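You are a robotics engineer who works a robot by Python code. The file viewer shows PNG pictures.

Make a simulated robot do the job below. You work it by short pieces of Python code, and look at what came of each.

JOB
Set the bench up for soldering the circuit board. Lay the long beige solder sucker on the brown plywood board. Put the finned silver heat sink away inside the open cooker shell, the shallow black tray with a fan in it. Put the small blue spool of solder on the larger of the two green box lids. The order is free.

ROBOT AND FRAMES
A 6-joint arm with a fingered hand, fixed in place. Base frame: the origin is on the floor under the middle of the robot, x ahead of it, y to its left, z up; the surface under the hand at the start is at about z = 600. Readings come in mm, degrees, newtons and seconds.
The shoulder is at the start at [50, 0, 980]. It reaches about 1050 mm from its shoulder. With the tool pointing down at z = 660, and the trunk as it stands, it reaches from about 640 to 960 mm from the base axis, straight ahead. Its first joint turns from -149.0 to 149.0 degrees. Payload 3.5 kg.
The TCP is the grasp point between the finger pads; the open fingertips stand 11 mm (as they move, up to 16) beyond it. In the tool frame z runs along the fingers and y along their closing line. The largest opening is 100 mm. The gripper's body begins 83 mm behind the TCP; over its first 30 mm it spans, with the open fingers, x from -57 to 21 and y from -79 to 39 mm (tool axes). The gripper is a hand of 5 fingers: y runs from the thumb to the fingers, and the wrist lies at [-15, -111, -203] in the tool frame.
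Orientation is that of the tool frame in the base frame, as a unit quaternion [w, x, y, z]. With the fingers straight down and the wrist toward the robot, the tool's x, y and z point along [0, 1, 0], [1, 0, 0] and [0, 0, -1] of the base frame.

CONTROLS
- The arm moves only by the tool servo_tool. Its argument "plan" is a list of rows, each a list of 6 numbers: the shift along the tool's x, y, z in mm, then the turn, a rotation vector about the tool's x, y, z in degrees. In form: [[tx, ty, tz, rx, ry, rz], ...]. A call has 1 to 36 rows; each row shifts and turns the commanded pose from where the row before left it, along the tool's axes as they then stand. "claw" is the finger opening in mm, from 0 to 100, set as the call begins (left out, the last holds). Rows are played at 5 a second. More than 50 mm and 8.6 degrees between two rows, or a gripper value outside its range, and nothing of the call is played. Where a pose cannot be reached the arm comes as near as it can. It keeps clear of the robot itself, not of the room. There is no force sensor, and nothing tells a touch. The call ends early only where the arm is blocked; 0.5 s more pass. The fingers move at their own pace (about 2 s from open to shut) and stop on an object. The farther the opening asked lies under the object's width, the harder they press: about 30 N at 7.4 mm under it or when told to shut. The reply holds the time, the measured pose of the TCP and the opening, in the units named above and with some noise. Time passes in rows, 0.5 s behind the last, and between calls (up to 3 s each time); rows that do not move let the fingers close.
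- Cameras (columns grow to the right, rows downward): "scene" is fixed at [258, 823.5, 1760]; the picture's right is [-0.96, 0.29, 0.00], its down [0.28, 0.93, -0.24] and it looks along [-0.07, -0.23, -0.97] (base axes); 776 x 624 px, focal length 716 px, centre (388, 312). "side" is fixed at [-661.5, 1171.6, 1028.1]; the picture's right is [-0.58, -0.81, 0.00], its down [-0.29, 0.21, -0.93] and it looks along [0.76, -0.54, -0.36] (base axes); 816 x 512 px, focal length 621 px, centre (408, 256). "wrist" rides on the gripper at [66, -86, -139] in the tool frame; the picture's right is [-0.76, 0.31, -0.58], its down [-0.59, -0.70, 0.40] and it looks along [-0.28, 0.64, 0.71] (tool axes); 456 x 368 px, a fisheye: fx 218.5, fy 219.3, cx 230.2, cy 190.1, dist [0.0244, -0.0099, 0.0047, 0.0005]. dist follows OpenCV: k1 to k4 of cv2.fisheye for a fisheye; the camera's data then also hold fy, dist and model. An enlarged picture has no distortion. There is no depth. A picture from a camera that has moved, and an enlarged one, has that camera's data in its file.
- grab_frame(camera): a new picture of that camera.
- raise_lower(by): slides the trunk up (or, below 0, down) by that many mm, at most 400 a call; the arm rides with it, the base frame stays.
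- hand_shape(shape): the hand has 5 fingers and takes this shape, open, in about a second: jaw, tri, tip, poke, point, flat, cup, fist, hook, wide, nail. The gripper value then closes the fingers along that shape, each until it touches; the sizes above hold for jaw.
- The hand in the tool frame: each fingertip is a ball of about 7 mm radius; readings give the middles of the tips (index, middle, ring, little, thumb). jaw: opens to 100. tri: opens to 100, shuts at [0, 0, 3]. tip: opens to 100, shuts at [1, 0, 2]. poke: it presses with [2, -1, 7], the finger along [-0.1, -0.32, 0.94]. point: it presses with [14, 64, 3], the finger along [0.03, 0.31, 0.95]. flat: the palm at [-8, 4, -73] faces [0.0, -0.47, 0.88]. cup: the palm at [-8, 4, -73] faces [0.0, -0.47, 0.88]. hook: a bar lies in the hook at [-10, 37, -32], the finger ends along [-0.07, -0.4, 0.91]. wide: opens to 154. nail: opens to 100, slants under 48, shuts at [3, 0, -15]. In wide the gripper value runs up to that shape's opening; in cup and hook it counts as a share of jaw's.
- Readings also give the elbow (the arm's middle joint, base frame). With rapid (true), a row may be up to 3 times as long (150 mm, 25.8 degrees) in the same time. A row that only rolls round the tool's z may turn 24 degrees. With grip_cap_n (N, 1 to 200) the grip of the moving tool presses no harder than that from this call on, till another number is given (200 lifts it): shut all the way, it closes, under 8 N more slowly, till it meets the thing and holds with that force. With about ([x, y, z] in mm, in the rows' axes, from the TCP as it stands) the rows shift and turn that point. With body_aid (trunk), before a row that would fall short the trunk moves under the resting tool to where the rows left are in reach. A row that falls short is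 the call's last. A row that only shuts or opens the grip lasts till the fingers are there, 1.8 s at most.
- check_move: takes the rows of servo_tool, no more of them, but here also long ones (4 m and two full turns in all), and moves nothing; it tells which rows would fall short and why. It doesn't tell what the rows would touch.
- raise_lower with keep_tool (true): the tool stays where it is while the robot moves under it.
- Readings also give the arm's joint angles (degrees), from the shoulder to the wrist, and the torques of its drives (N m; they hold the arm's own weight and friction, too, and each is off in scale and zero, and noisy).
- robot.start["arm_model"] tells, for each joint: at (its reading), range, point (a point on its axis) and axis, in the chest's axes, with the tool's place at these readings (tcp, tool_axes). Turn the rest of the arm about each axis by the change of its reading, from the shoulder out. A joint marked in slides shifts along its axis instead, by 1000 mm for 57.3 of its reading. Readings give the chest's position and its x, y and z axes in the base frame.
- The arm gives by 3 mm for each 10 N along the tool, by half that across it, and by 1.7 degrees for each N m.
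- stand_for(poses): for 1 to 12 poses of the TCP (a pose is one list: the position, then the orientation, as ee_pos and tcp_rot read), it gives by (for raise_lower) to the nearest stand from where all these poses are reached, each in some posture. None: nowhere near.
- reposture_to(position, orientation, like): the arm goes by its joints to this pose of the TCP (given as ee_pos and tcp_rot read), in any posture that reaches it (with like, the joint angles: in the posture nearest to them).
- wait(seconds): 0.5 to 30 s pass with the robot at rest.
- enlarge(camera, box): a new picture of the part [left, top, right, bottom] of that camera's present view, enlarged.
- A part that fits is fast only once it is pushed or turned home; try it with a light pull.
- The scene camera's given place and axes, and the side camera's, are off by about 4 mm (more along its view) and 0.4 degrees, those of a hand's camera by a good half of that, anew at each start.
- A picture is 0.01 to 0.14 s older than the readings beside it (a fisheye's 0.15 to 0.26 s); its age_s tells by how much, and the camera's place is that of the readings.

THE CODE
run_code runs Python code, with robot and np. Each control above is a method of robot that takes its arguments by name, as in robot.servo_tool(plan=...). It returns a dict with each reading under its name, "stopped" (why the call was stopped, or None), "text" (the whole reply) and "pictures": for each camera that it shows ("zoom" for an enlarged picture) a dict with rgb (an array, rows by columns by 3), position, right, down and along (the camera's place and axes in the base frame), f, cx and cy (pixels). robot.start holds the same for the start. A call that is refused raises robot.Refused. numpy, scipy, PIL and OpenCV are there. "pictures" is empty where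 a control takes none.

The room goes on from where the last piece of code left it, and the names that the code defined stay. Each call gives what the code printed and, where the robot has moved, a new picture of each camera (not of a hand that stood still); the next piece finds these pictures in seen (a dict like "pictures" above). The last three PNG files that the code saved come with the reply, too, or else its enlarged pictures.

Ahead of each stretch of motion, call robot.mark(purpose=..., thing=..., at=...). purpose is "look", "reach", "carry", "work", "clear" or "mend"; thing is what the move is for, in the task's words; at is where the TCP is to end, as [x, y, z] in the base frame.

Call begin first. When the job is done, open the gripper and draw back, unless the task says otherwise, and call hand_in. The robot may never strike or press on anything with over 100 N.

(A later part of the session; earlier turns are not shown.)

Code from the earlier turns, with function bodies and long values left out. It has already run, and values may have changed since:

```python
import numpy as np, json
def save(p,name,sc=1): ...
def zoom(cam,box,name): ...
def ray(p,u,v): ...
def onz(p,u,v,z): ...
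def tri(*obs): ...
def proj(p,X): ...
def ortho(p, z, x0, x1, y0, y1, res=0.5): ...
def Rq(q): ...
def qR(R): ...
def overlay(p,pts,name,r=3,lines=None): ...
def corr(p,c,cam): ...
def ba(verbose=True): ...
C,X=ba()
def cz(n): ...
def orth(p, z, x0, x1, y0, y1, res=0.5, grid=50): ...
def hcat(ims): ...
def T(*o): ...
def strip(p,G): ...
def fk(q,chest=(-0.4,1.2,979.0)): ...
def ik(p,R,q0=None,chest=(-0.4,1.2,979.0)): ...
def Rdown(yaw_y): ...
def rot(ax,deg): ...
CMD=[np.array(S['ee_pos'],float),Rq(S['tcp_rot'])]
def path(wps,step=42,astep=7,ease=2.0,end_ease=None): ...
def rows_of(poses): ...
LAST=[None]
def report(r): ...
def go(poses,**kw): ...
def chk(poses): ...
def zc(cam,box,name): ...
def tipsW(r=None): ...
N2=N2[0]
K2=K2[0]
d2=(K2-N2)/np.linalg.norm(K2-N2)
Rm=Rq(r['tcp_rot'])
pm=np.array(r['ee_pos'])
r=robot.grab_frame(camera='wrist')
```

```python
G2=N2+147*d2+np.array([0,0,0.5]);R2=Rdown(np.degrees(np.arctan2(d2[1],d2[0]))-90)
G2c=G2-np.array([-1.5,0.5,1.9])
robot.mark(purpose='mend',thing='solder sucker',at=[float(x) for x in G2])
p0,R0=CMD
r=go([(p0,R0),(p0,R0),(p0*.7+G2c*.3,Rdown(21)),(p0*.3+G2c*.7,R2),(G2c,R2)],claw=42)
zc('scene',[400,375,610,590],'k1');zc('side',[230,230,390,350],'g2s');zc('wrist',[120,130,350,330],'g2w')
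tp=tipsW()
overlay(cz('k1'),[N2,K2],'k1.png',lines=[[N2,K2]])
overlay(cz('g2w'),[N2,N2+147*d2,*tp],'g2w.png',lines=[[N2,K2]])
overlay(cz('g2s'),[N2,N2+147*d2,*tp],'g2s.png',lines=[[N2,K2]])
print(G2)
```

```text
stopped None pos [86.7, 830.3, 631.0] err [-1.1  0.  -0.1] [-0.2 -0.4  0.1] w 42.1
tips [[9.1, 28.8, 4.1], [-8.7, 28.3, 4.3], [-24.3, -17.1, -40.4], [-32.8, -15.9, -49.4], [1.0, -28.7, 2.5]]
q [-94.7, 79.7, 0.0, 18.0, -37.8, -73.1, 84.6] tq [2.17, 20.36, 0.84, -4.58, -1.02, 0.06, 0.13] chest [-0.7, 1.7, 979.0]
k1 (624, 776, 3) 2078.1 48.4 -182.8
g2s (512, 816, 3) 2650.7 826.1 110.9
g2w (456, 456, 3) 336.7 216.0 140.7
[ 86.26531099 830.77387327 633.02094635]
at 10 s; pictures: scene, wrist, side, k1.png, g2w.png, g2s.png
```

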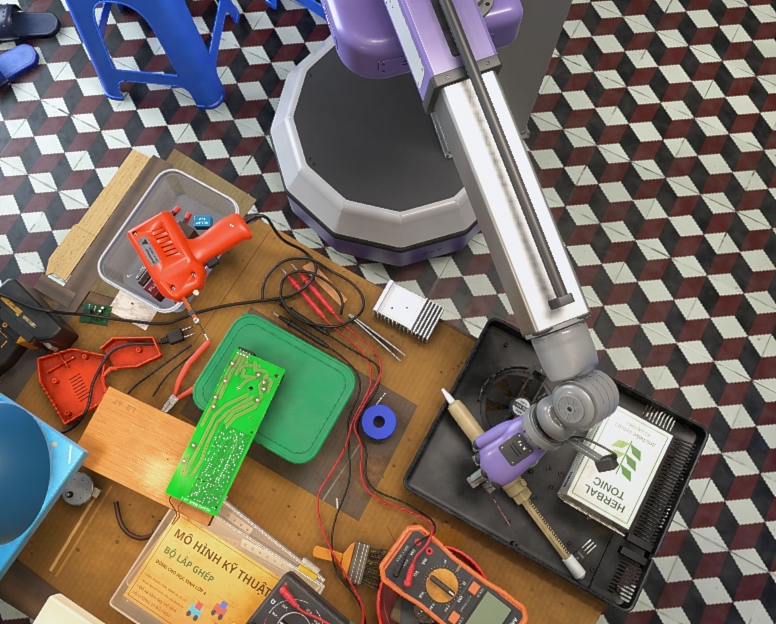

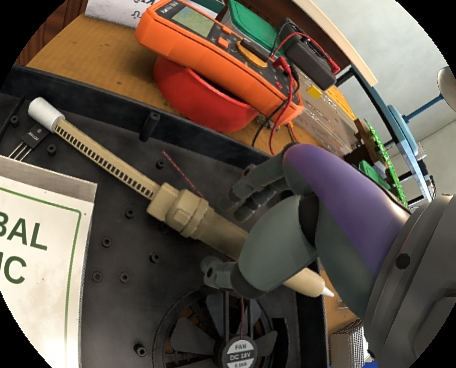

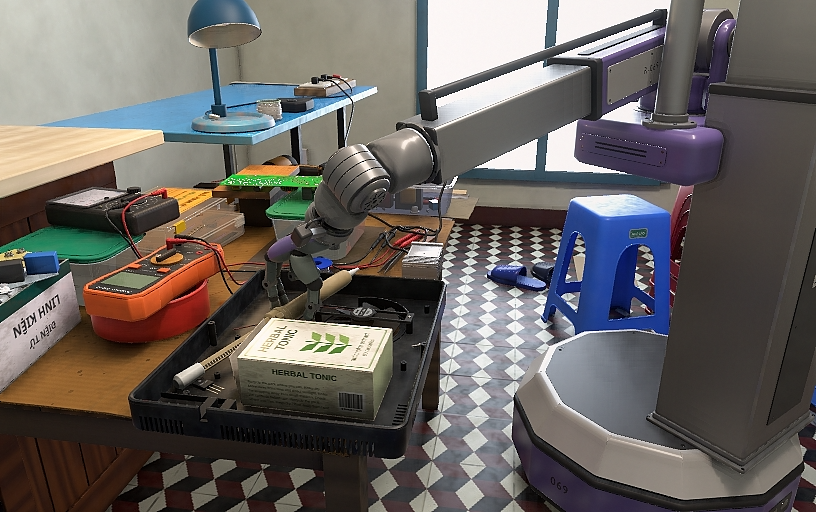

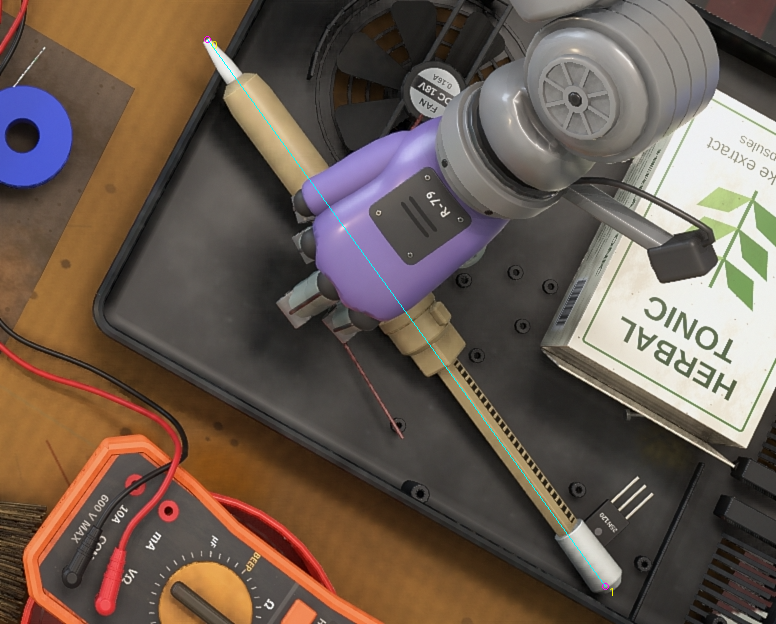

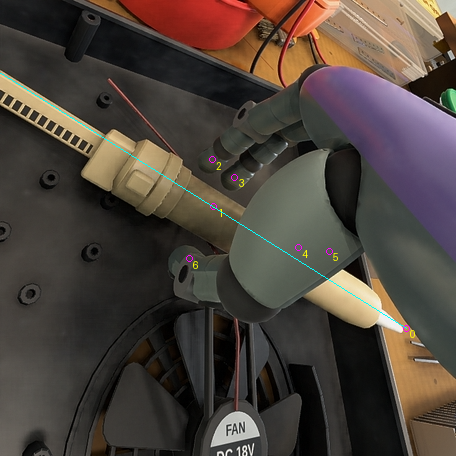

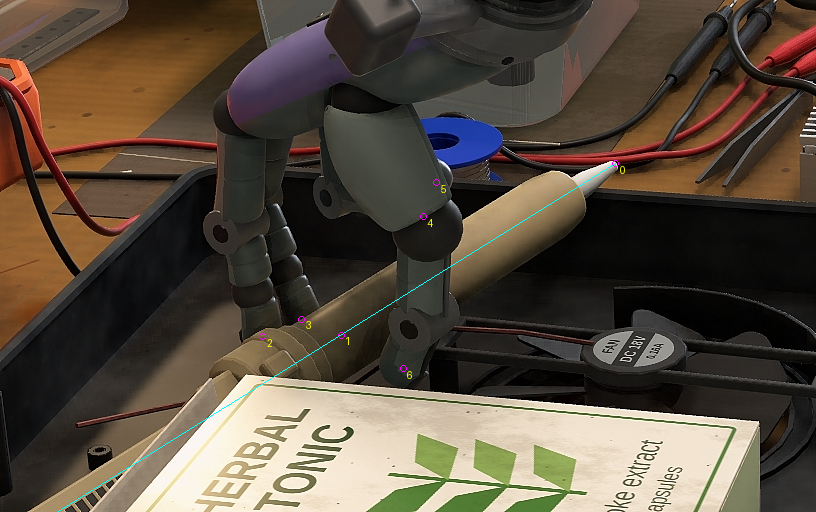

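```python
r=go([(G2c,R2)],claw=0,grip_cap_n=18)
zc('scene',[400,375,610,590],'k1');zc('side',[160,245,380,400],'g2s');zc('wrist',[120,130,350,330],'g2w')
tp=tipsW()
overlay(cz('k1'),[N2,K2],'k1.png',lines=[[N2,K2]])
overlay(cz('g2w'),[N2,N2+147*d2,*tp],'g2w.png',lines=[[N2,K2]])
overlay(cz('g2s'),[N2,N2+147*d2,*tp],'g2s.png',lines=[[N2,K2]])
```

```text
stopped None pos [86.7, 830.3, 630.7] err [-1.1  0.  -0.4] [-0.2 -0.4  0.1] w 19.5
tips [[8.8, 15.9, 4.0], [-8.5, 15.0, 3.5], [-23.1, -18.1, -44.4], [-31.9, -16.7, -52.2], [0.4, -17.5, 2.8]]
q [-94.7, 79.7, 0.0, 18.0, -37.8, -73.0, 84.6] tq [2.0, 20.51, 1.09, -5.5, -0.99, 0.2, 0.14] chest [0.0, 3.5, 978.9]
k1 (624, 776, 3) 2078.1 48.4 -182.8
g2s (512, 816, 3) 2052.2 863.8 36.3
g2w (456, 456, 3) 336.7 216.0 140.7
at 12 s; pictures: scene, wrist, side, k1.png, g2w.png, g2s.png
```

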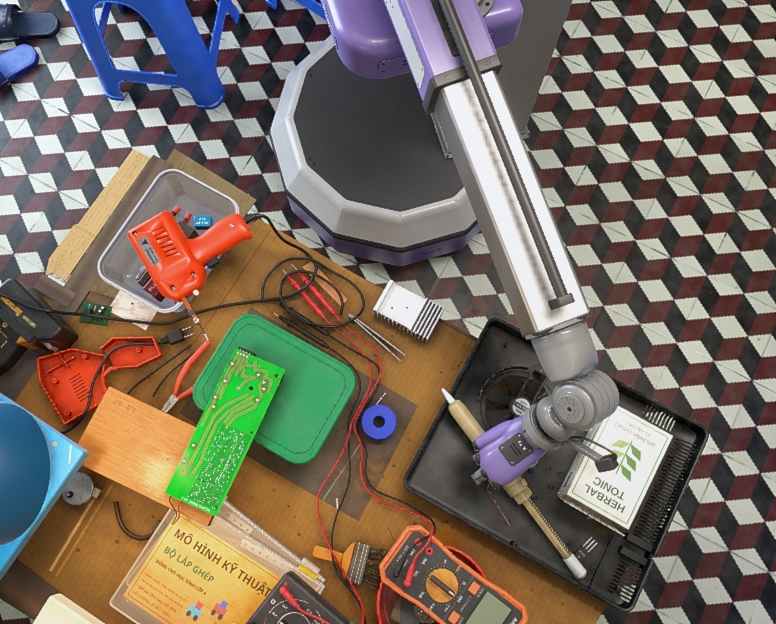

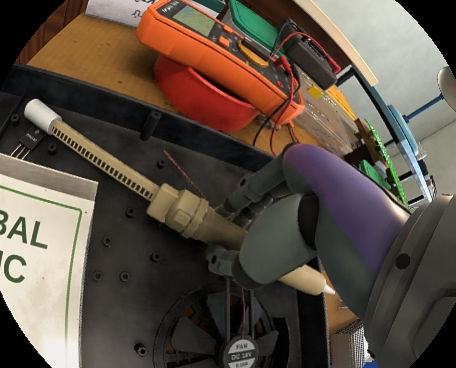

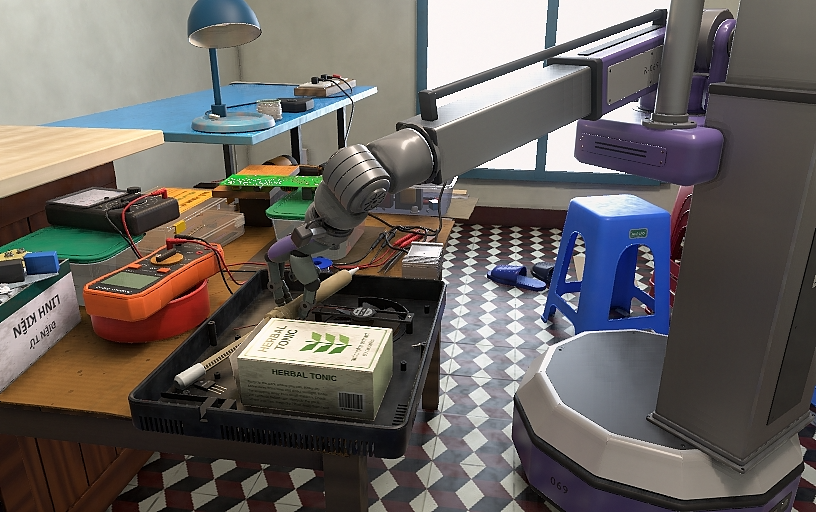

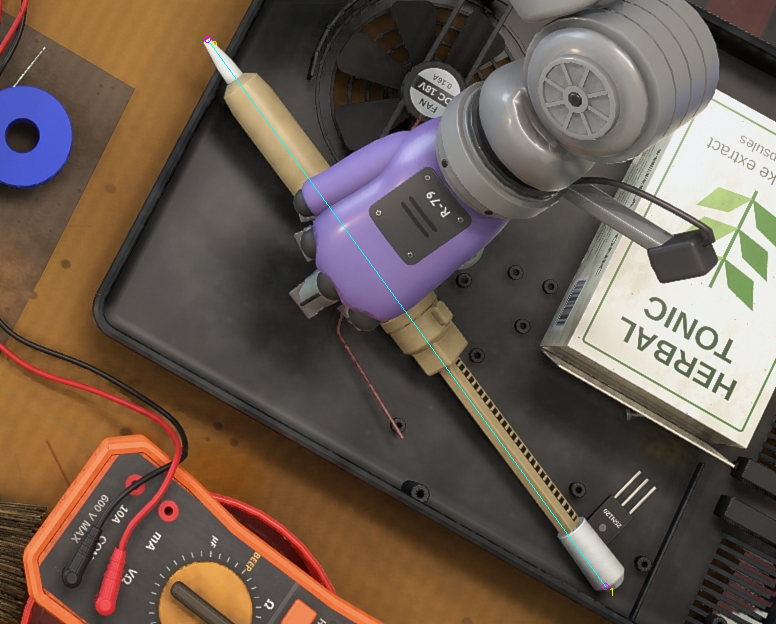

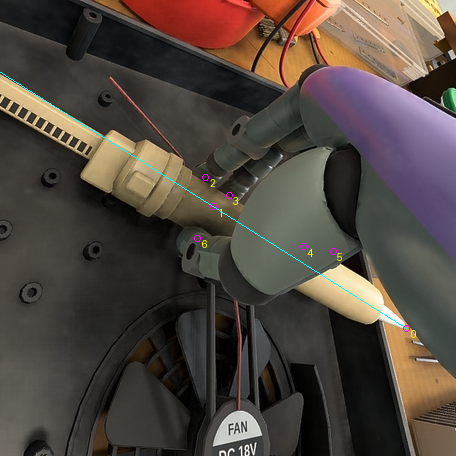

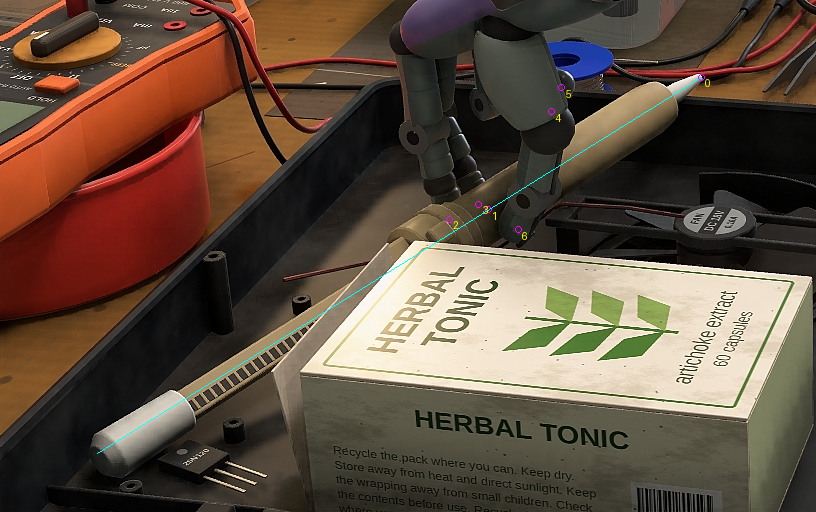

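```python
Ry=lambda a:rot([0,1,0],a)
robot.mark(purpose='carry',thing='solder sucker',at=[575,645,718])
ps=path([(G2c+[0,-1,35],R2),(G2c+[8,-10,85],R2@Ry(2)),(np.array([135,795,775.]),Rdown(15)@Ry(5))],step=30,ease=3.5,end_ease=2)
chk(ps);r=go(ps)
zc('scene',[340,340,600,600],'k1');zc('side',[150,130,400,300],'g2s');zc('wrist',[120,130,350,330],'g2w')
```

```text
9 every row is in reach
fingertips at the last pose, as now bent (base frame): [[146.0, 807.0, 774.0], [151.0, 790.0, 772.0], [123.0, 764.0, 819.0], [127.0, 755.0, 826.0], [117.0, 790.0, 775.0]]
stopped None pos [134.1, 793.0, 778.9] err [-0.9 -2.   3.9] [ 0.2 -0.2  0.1] w 17.0
tips [[7.6, 14.9, 4.5], [-8.5, 15.0, 3.5], [-23.4, -19.8, -54.2], [-32.8, -16.9, -61.2], [0.2, -17.7, 4.0]]
q [-91.2, 90.0, 0.0, 14.3, -35.8, -77.5, 81.8] tq [2.41, 19.97, 1.27, 0.15, -1.17, 0.27, 0.14] chest [0.0, 3.4, 978.9]
k1 (624, 776, 3) 1718.4 191.2 -67.2
g2s (512, 816, 3) 1871.1 808.6 379.5
g2w (456, 456, 3) 336.7 216.0 140.7
at 14 s; pictures: scene, wrist, side, k1.png, g2s.png, g2w.png
```

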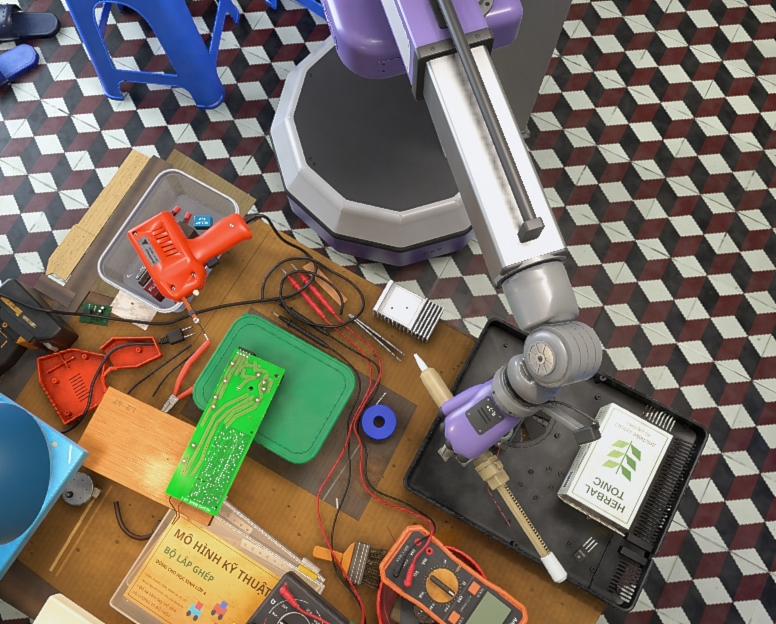

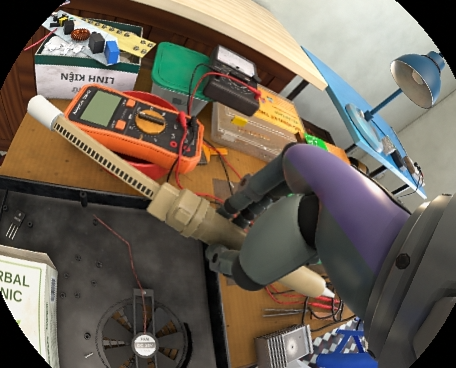

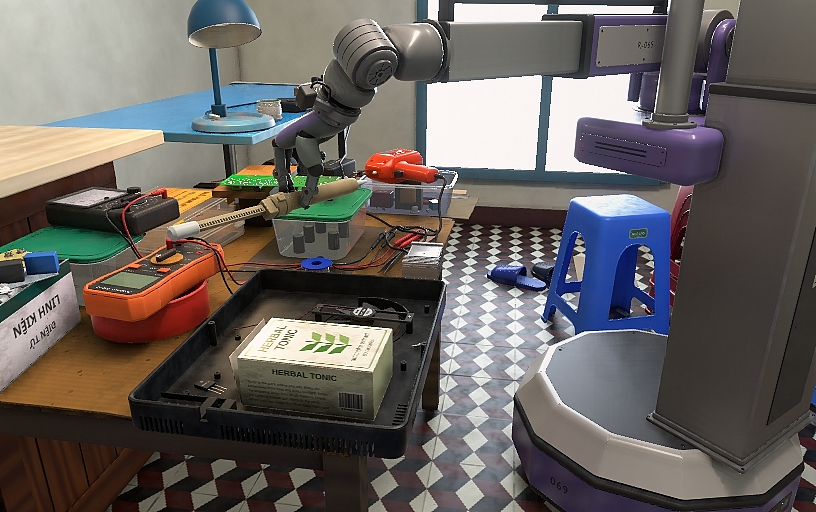

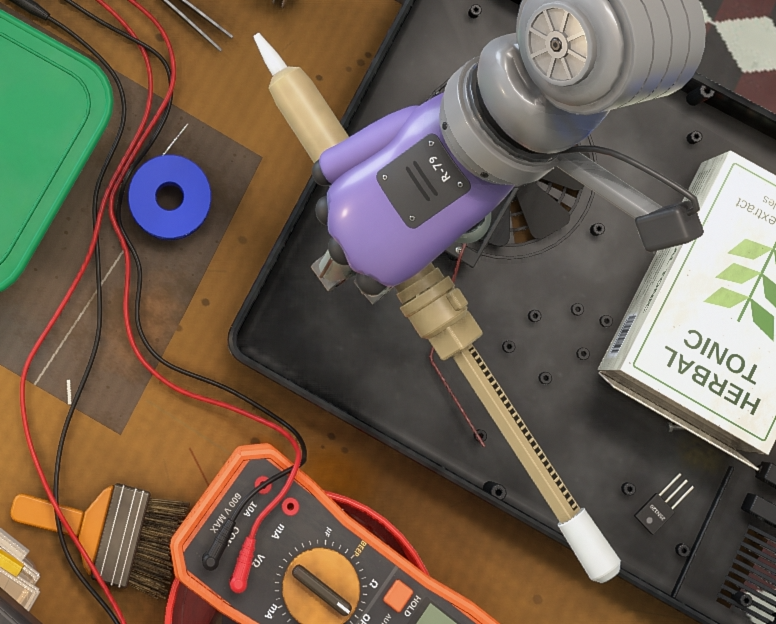

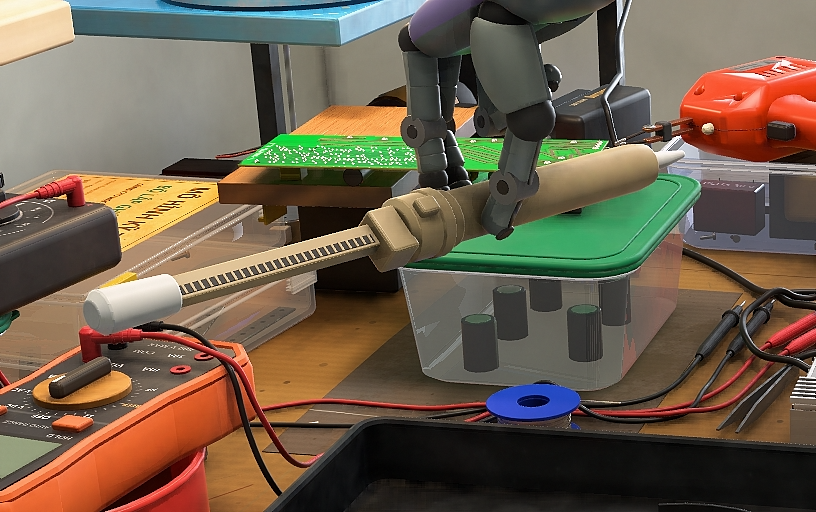

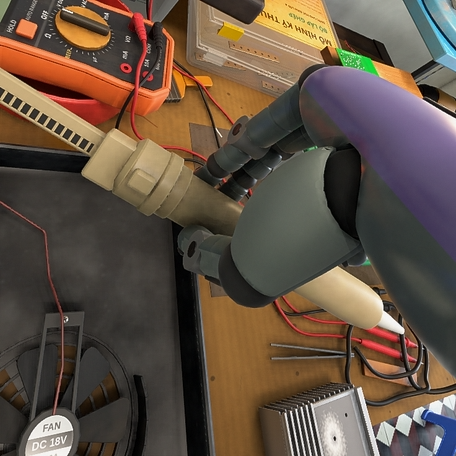

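```python
N3=T(('k1',257,36),('g2s',682,154),('g2w',402,331));K3=T(('k1',607,574),('g2s',95,312));print(N3,K3)
N3=N3[0];K3=K3[0];d3=(K3-N3)/np.linalg.norm(K3-N3);print(d3,np.linalg.norm(K3-N3))
r=LAST[0];Rm=Rq(r['tcp_rot']);pm=np.array(r['ee_pos'])
Nt=Rm.T@(N3-pm);dt=Rm.T@d3;print(Nt,dt,[ (Nt+s*dt).round(1) for s in (147,175,348)])
zc('wrist',[60,180,240,368],'tr_w');zc('wrist',[330,30,456,170],'la_w')
print('gun tip',T(('pl_s',705,204),('gun',586,590)),T(('pl_s',778,183),('gun',545,520)))
orth(cz('tr_w'),604,20,260,700,940,0.35).save('o1.png')
```

```text
(array([171.2, 651.6, 776.5]), [0.8, 1.0, 1.7]) (array([ 78.2, 987.2, 780. ]), [0.2, 0.2])
[-0.26703792  0.96363362  0.01004981] 348.26514324577477
[-145.81308573   -1.08778569  -10.65320391] [ 0.9968428  -0.00632785  0.07914793] [array([ 0.7, -2. ,  1. ]), array([28.6, -2.2,  3.2]), array([201.1,  -3.3,  16.9])]
tr_w (456, 456, 3) 310.8 429.3 17.5
la_w (456, 456, 3) 222.9 -22.1 477.7
gun tip (array([460.2, 525.8, 704.3]), [1.2, 1.2]) (array([471.2, 479.9, 705.7]), [1.5, 1.5])
at 14 s; pictures: tr_w.png, la_w.png, o1.png
```

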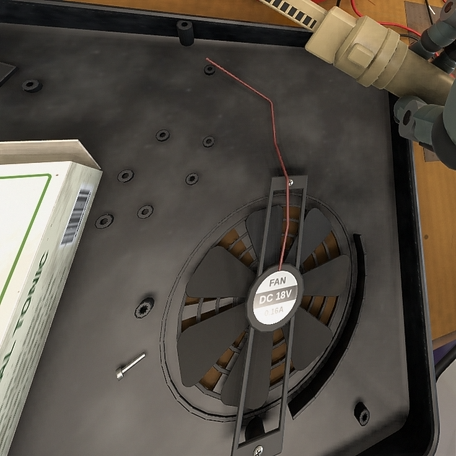

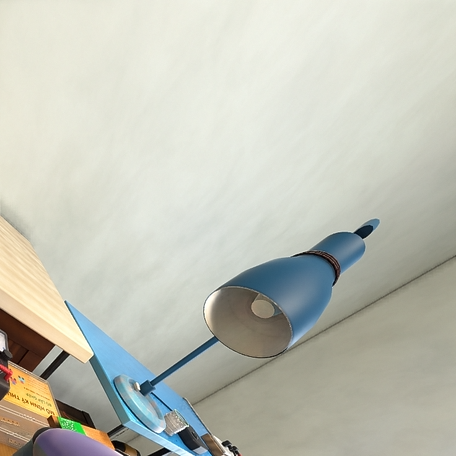

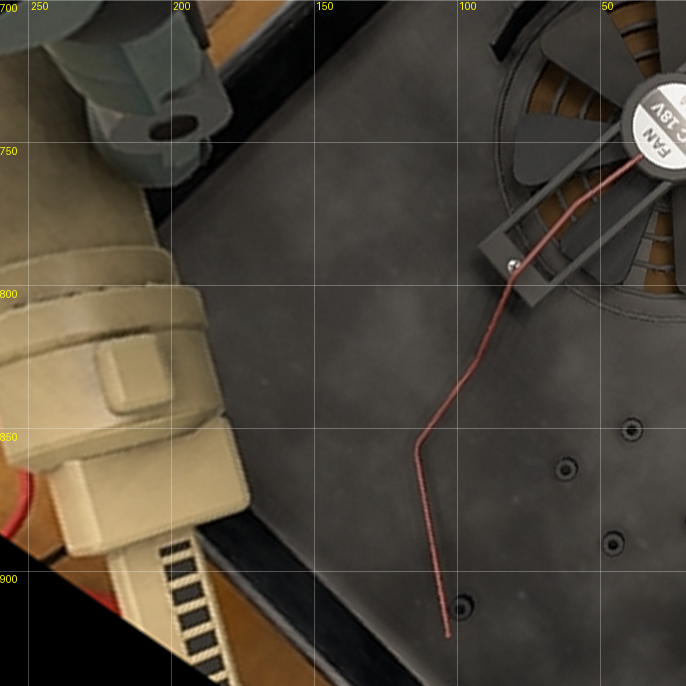

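```python
print('shade',T(('lamp_s',311,114),('lamp_w',234,108),('la_w',248,320)))
RP=Rdown(-16)@Ry(7.8)
PP=np.array([576,647,720.])
print('nozzle',PP+RP@Nt,'knob',PP+RP@(Nt+348*dt),'wrist',PP+RP@np.array([-15,-111,-203]))
for b in ([637,652,760],[637,652,779],[660,626,770]):print('blue in tool',(RP.T@(np.array(b)-PP)).round())
ps=path([(np.array([330,718,783.]),Rdown(2)@Ry(6)),(np.array([500,662,776.]),Rdown(-13)@Ry(7.5)),(PP+[-6,0,26],RP)],step=44,ease=3,end_ease=5)
chk(ps+[(PP,RP)])
r=go(ps)
zc('scene',[20,330,300,610],'p1');zc('side',[150,90,370,230],'p1s');zc('wrist',[120,100,350,330],'p1w')
```

```text
shade (array([629.8, 689.1, 990.2]), [5.6, 1.5, 6.0])
nozzle [534.73616032 507.04232732 710.76553237] knob [628.38400244 841.62025175 730.55679677] wrist [457.60976388 636.82721645 919.08607803]
blue in tool [ 27.  57. -37.]
blue in tool [ 29.  57. -56.]
blue in tool [ 10.  87. -49.]
16 every row is in reach
fingertips at the last pose, as now bent (base frame): [[592.0, 651.0, 720.0], [587.0, 634.0, 717.0], [548.0, 623.0, 773.0], [548.0, 613.0, 779.0], [558.0, 652.0, 719.0]]
stopped None pos [569.8, 646.1, 748.9] err [-0.2 -0.9  2.9] [ 0.2 -0.1 -0.1] w 13.8
tips [[9.0, 14.3, 3.6], [-9.1, 13.6, 3.9], [-23.4, -19.8, -54.2], [-32.8, -16.9, -61.2], [0.2, -17.7, 4.0]]
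q [-57.7, 87.7, 0.0, 15.5, -35.1, -72.1, 82.9] tq [2.99, 20.01, 0.51, -1.63, -1.09, 0.45, 0.26] chest [-0.0, 1.2, 980.2]
p1 (624, 776, 3) 1595.7 864.7 -40.1
p1s (512, 816, 3) 2272.0 949.3 607.1
p1w (456, 456, 3) 336.7 216.0 169.8
at 18 s; pictures: scene, wrist, side, p1.png, p1s.png, p1w.png
```

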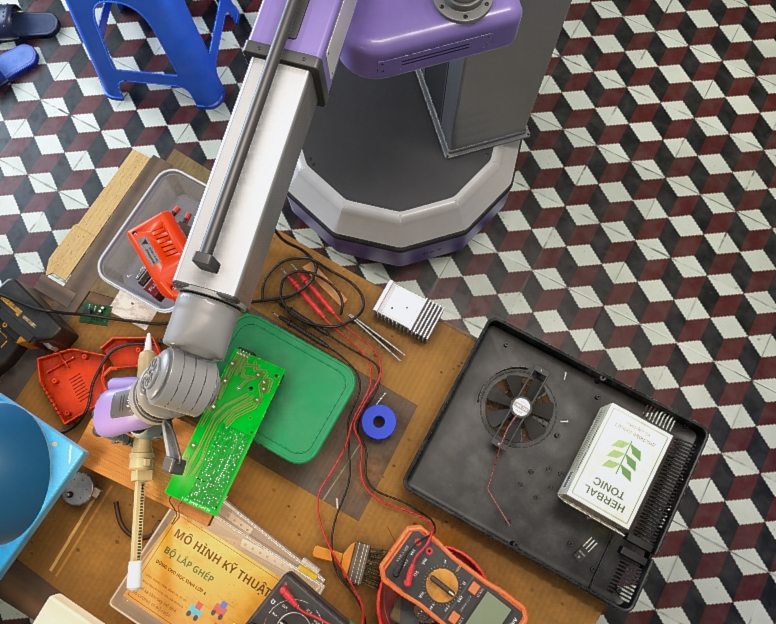

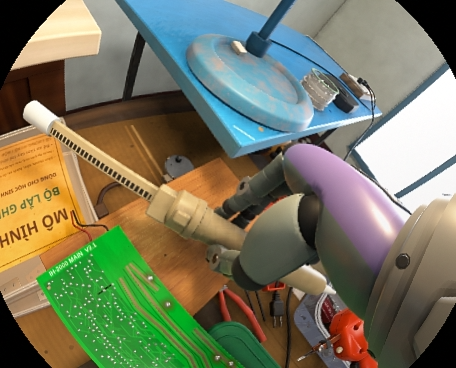

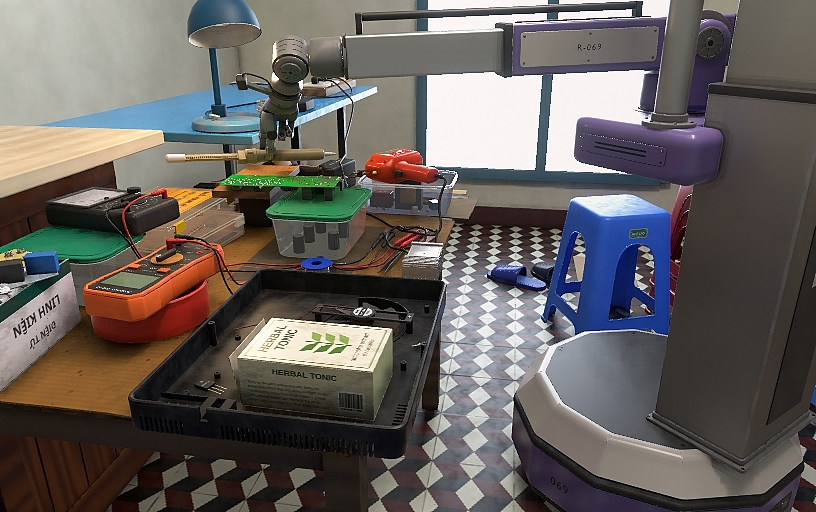

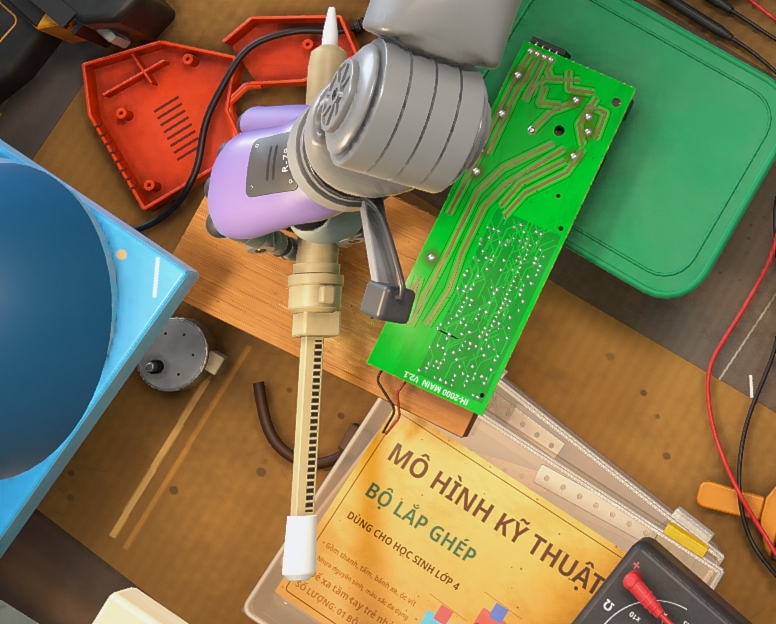

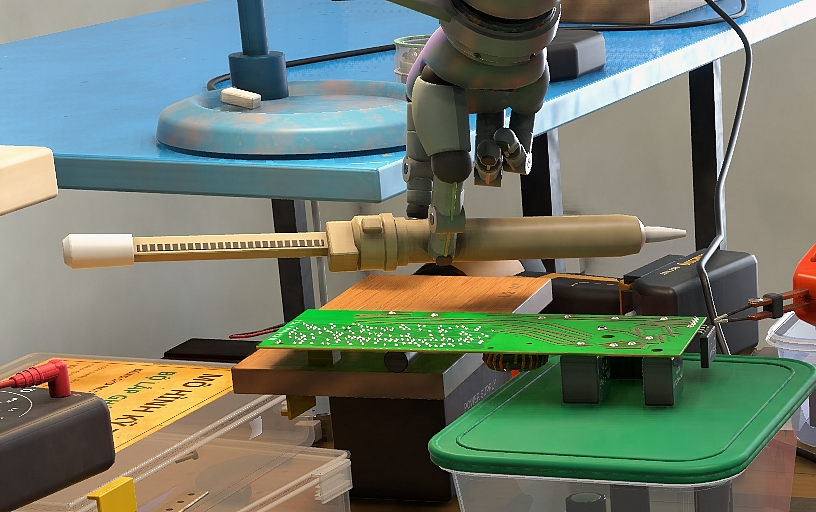

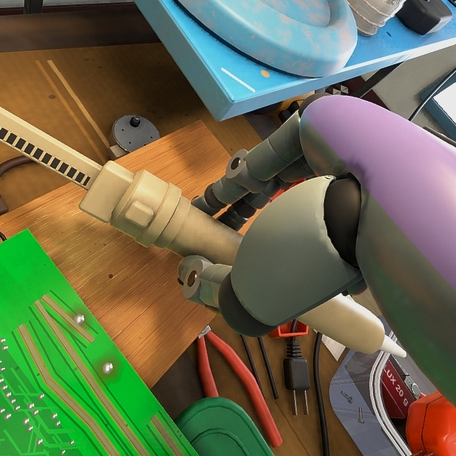

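```python
N4=T(('p1',331,7),('p1s',686,233),('p1w',405,355));K4=T(('p1',299,578),('p1s',65,251));print(N4,K4)
N4=N4[0];K4=K4[0];d4=(K4-N4)/np.linalg.norm(K4-N4);print(d4,np.linalg.norm(K4-N4),np.degrees(np.arcsin(d4[2])))
r=LAST[0];Rm=Rq(r['tcp_rot']);pm=np.array(r['ee_pos'])
Nt=Rm.T@(N4-pm);dt=Rm.T@d4;print(Nt,dt,[ (Nt+s*dt).round(1) for s in (147,175,348)])
print('plyB',T(('pl_s',299,149),('pl_w',297,165),('p1w',201,120)),'blue',T(('p1w',220,110),('p1',190,272),('p1s',378,168)))
print('sol1',T(('p1w',108,369),('p1',431,257),('p1s',434,315)))
for s in (100,147,175,210):print(s,(N4+s*d4).round(1))
# support box
print('box',onz(cz('p1s'),452,501,600),onz(cz('p1s'),350,500,600))
zc('side',[235,135,315,185],'p2s')
overlay(cz('p2s'),[N4+175*d4+[0,0,16.5],N4+175*d4-[0,0,16.5],N4+100*d4+[0,0,12.5],N4+100*d4-[0,0,12.5],X['plyA'],X['plyB'],*tipsW()],'p2s.png',lines=[[N4,K4]])
```

```text
(array([532. , 504.1, 740.7]), [0.7, 0.3, 0.7]) (array([617.5, 843. , 757.2]), [0.1, 0.1])
[0.24434984 0.9685399  0.04715523] 349.90814508953633 2.7027981107646584
[-146.6211337     2.94238368  -12.39619022] [ 0.99514499 -0.03301864  0.09271575] [array([-0.3, -1.9,  1.2]), array([27.5, -2.8,  3.8]), array([199.7,  -8.5,  19.9])]
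plyB (array([689.2, 642.9, 704.4]), [0.3, 0.5, 0.4]) blue (array([636.1, 654.6, 777.1]), [6.0, 3.4, 3.3])
sol1 (array([509.6, 678. , 719.8]), [0.9, 1.0, 0.3])
100 [556.4 601.  745.4]
147 [567.9 646.5 747.6]
175 [574.8 673.6 749. ]
210 [583.3 707.5 750.6]
box [538.95560076 664.26990741 600.        ] [575.49002287 712.34934445 600.        ]
p2s (512, 816, 3) 6336.9 1764.6 1235.2
at 18 s; pictures: p2s.png
```

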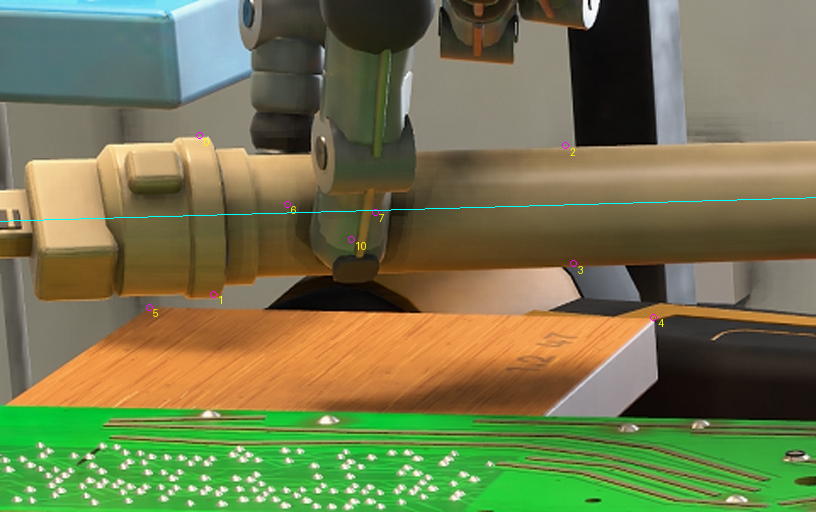

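```python
PPc=np.array([576,647,719.0])
ps=path([(np.array([575,647,732.]),RP@Ry(0.3)),(PPc,RP@Ry(0.4))],step=10,ease=1,end_ease=3)
r=go(ps)
zc('scene',[20,330,300,610],'p1');zc('side',[150,125,370,215],'p1s');zc('wrist',[120,150,280,300],'p1w')
```

```text
stopped None pos [575.2, 647.2, 723.6] err [-0.8  0.2  4.6] [ 0.2 -0.1 -0.1] w 14.6
tips [[9.0, 14.3, 3.6], [-9.1, 13.6, 3.9], [-23.4, -19.8, -54.2], [-32.8, -16.9, -61.2], [0.2, -17.7, 4.0]]
q [-57.3, 85.7, 0.0, 15.7, -35.4, -69.8, 84.1] tq [2.04, 16.95, 1.26, -1.26, -0.45, 0.31, 0.11] chest [0.3, 1.9, 979.9]
p1 (624, 776, 3) 1595.7 864.7 -40.1
p1s (512, 816, 3) 2304.3 956.9 575.0
p1w (456, 456, 3) 533.8 321.1 121.7
at 20 s; pictures: scene, wrist, side, p1.png, p1s.png, p1w.png
```

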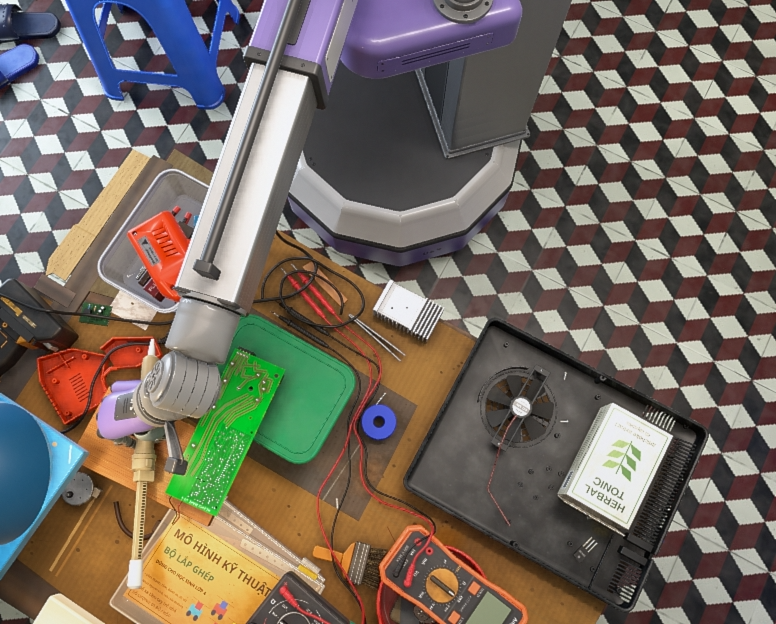

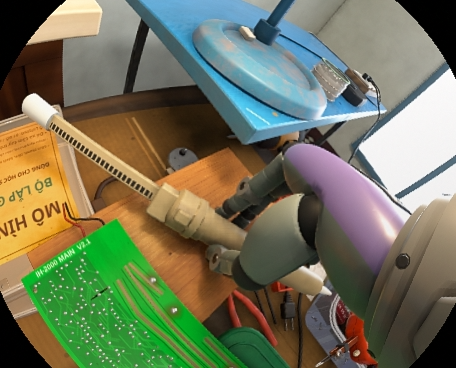

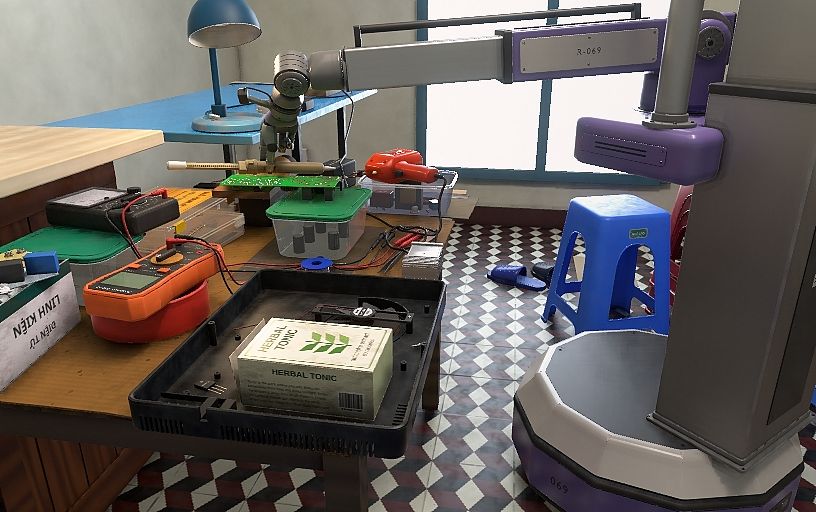

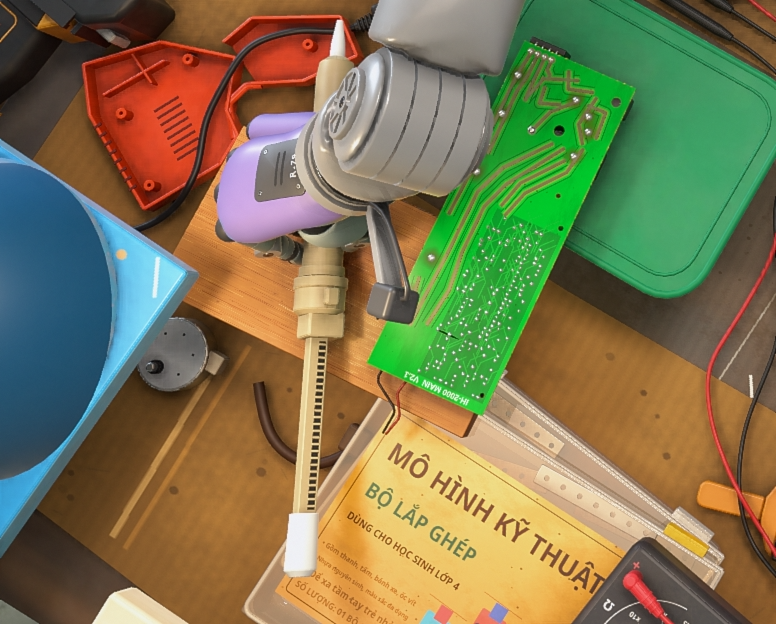

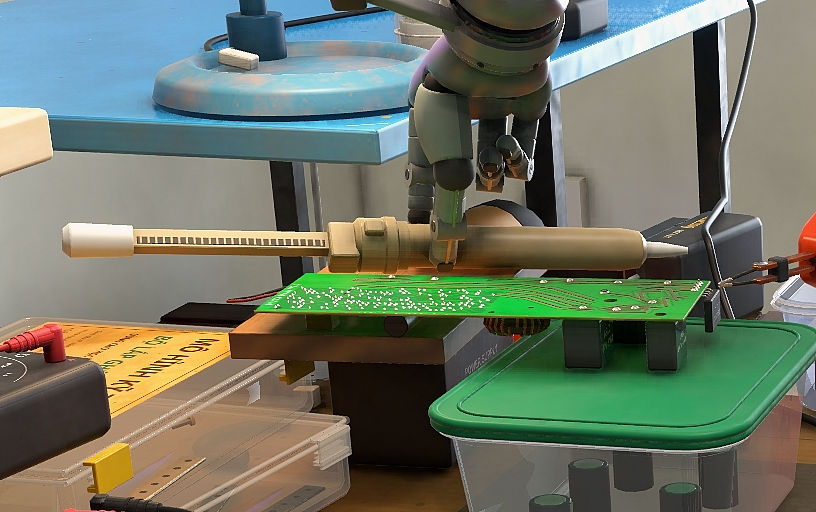

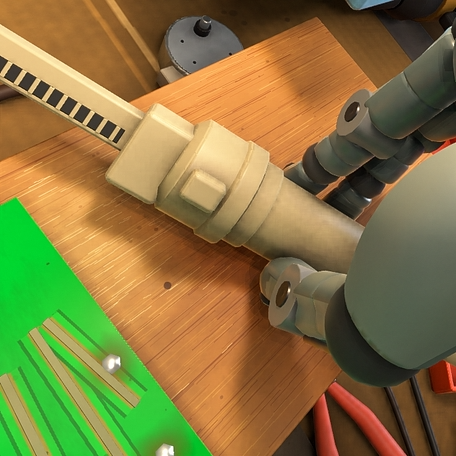

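```python
N5=T(('p1',339,21),('p1s',688,251));K5=T(('p1',300,574),('p1s',64,240));print(N5,K5)
N5=N5[0];K5=K5[0];d5=(K5-N5)/np.linalg.norm(K5-N5);print(d5,np.linalg.norm(K5-N5),np.degrees(np.arcsin(d5[2])))
for s in (100,147,175,210):print(s,(N5+s*d5).round(1))
print(tipsW().round(1))
```

```text
(array([538.6, 503.7, 705.9]), [0.1, 0.1]) (array([622. , 841.4, 741.8]), [0.3, 0.3])
[0.23849445 0.96570236 0.10266128] 349.6936659420642 5.892439648671762
100 [562.4 600.3 716.2]
147 [573.7 645.7 721. ]
175 [580.3 672.7 723.9]
210 [588.7 706.5 727.5]
[[591.6 652.3 721.4]
 [585.9 635.3 718.4]
 [547.5 622.8 773.8]
 [547.4 612.1 779.3]
 [558.4 652.9 719.7]]
at 20 s; pictures: none, as the robot has not moved
```

```python
robot.mark(purpose='clear',thing='solder sucker',at=[560,650,790])
r=go([(PPc,CMD[1]),(PPc+[0,0,0.5],CMD[1]),(PPc+[0,0,1.5],CMD[1])],claw=46)
zc('scene',[20,330,300,610],'p1');zc('side',[150,125,370,215],'p1s');zc('wrist',[120,150,280,300],'p1w')
```

```text
stopped None pos [575.2, 647.5, 722.8] err [-0.8  0.5  2.3] [ 0.2 -0.  -0.1] w 47.0
tips [[7.9, 29.5, 4.4], [-8.1, 29.8, 3.7], [-23.4, -17.1, -41.5], [-33.1, -16.1, -48.9], [-0.1, -32.0, 2.6]]
q [-57.3, 85.7, 0.0, 15.7, -35.3, -69.9, 84.1] tq [2.17, 20.04, 0.67, -2.96, -0.94, 0.24, 0.1] chest [0.6, 2.3, 979.8]
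p1 (624, 776, 3) 1595.7 864.7 -40.1
p1s (512, 816, 3) 2304.3 956.9 575.0
p1w (456, 456, 3) 533.8 321.1 121.7
at 22 s; pictures: scene, wrist, side, p1.png, p1s.png, p1w.png
```

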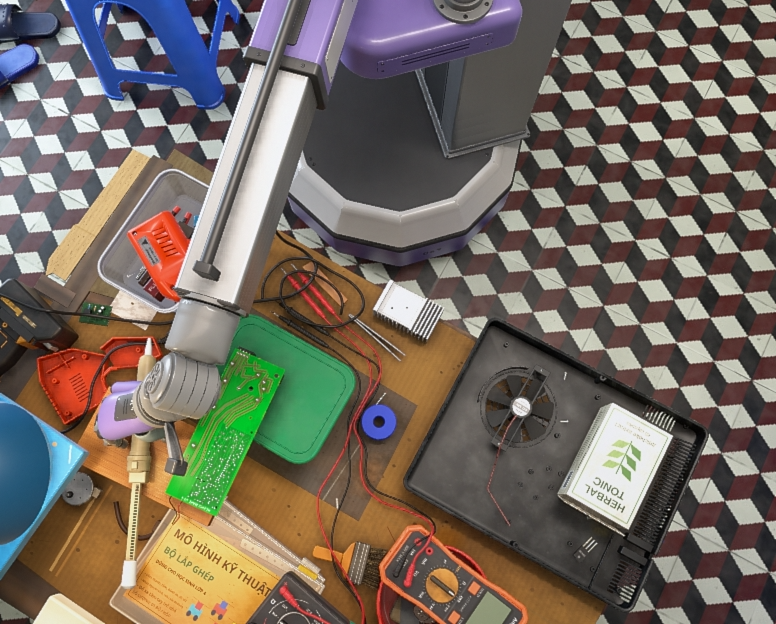

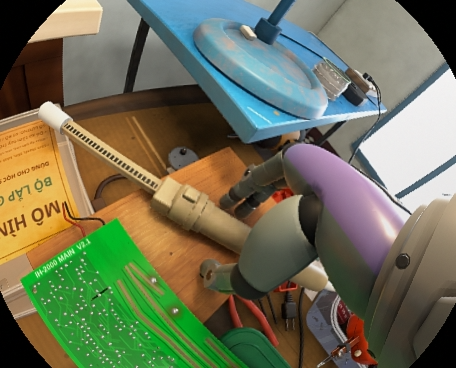

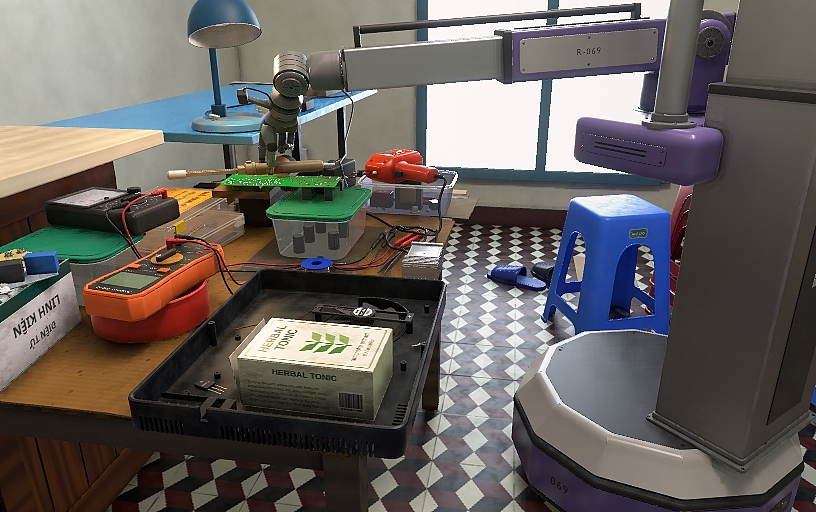

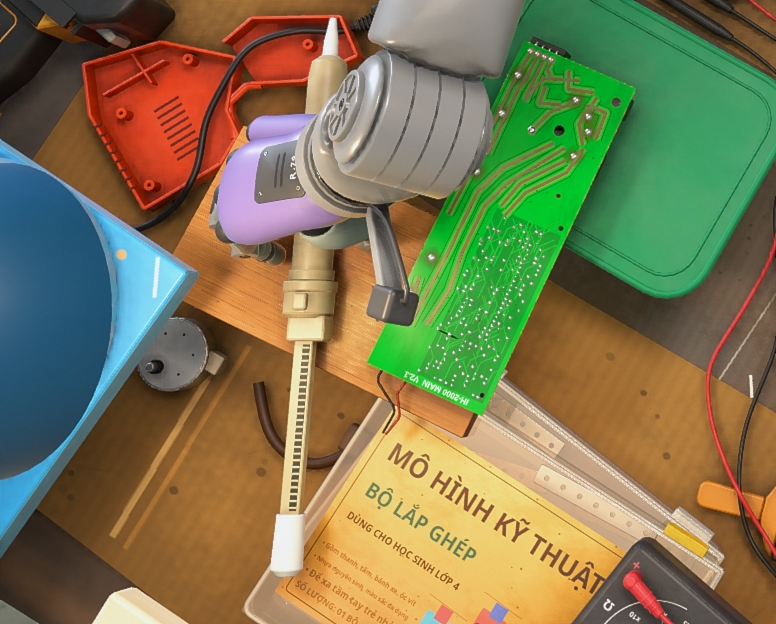

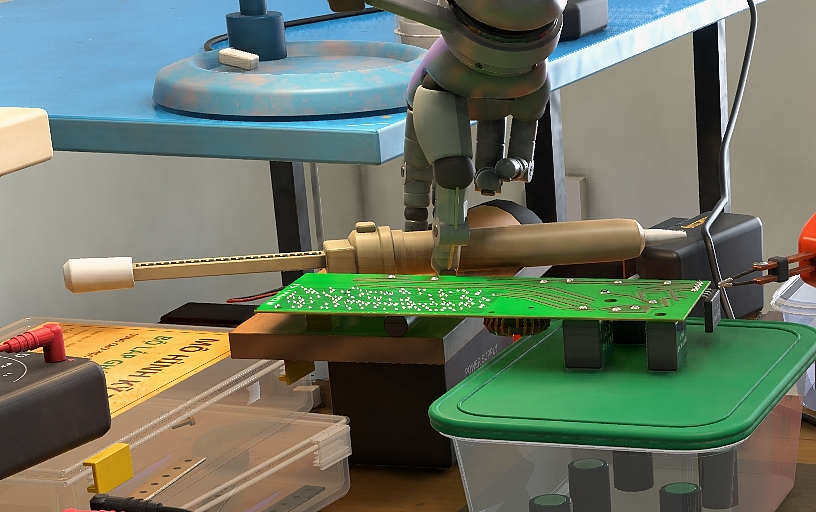

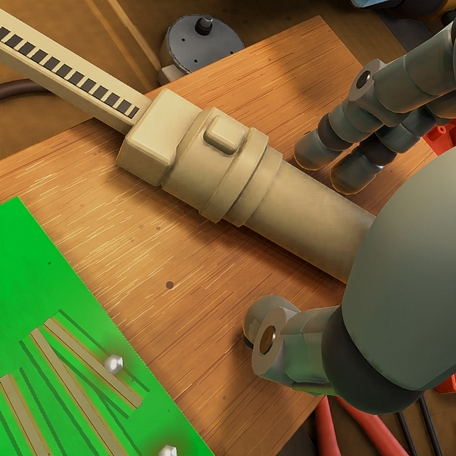

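```python
N6=T(('p1',333,19),('p1s',686,234));K6=T(('p1',286,574),('p1s',66,276));print(N6,K6)
SP=np.array([244.6,711.4,617.0]);RS=Rdown(46)@Ry(-12)
p0,R0=CMD
up1=np.array([574,648,768.])
ps=path([(p0+[1,0,22],R0),(up1,R0),(np.array([520,655,800.]),Rdown(-8)@Ry(5)),(np.array([340,700,790.]),Rdown(28)@Ry(-6)),(SP-RS[:,2]*135,RS),(SP-RS[:,2]*75,RS)],step=42,astep=7,ease=3,end_ease=3)
chk(ps+[(SP,RS)])
robot.mark(purpose='clear',thing='solder sucker',at=[float(x) for x in up1])
k=next(i for i,(p,_) in enumerate(ps) if p[2]>765)
print(k,len(ps))
for p,R in ps:print(p.round())
```

```text
(array([539.4, 504.2, 716.2]), [0.2, 0.2]) (array([638.6, 839.1, 718.2]), [0.0, 0.0])
17 every row is in reach
fingertips at the last pose, as now bent (base frame): [[260.0, 737.0, 614.0], [271.0, 727.0, 617.0], [243.0, 688.0, 664.0], [249.0, 684.0, 674.0], [222.0, 688.0, 616.0]]
2 16
[577. 647. 727.]
[577. 647. 748.]
[567. 649. 779.]
[531. 653. 798.]
[494. 660. 800.]
[462. 667. 799.]
[431. 675. 797.]
[401. 683. 795.]
[369. 692. 793.]
[333. 702. 789.]
[294. 712. 783.]
[256. 722. 772.]
[224. 731. 750.]
[227. 727. 716.]
[231. 724. 697.]
[233. 722. 690.]
at 22 s; pictures: scene, wrist, side
```

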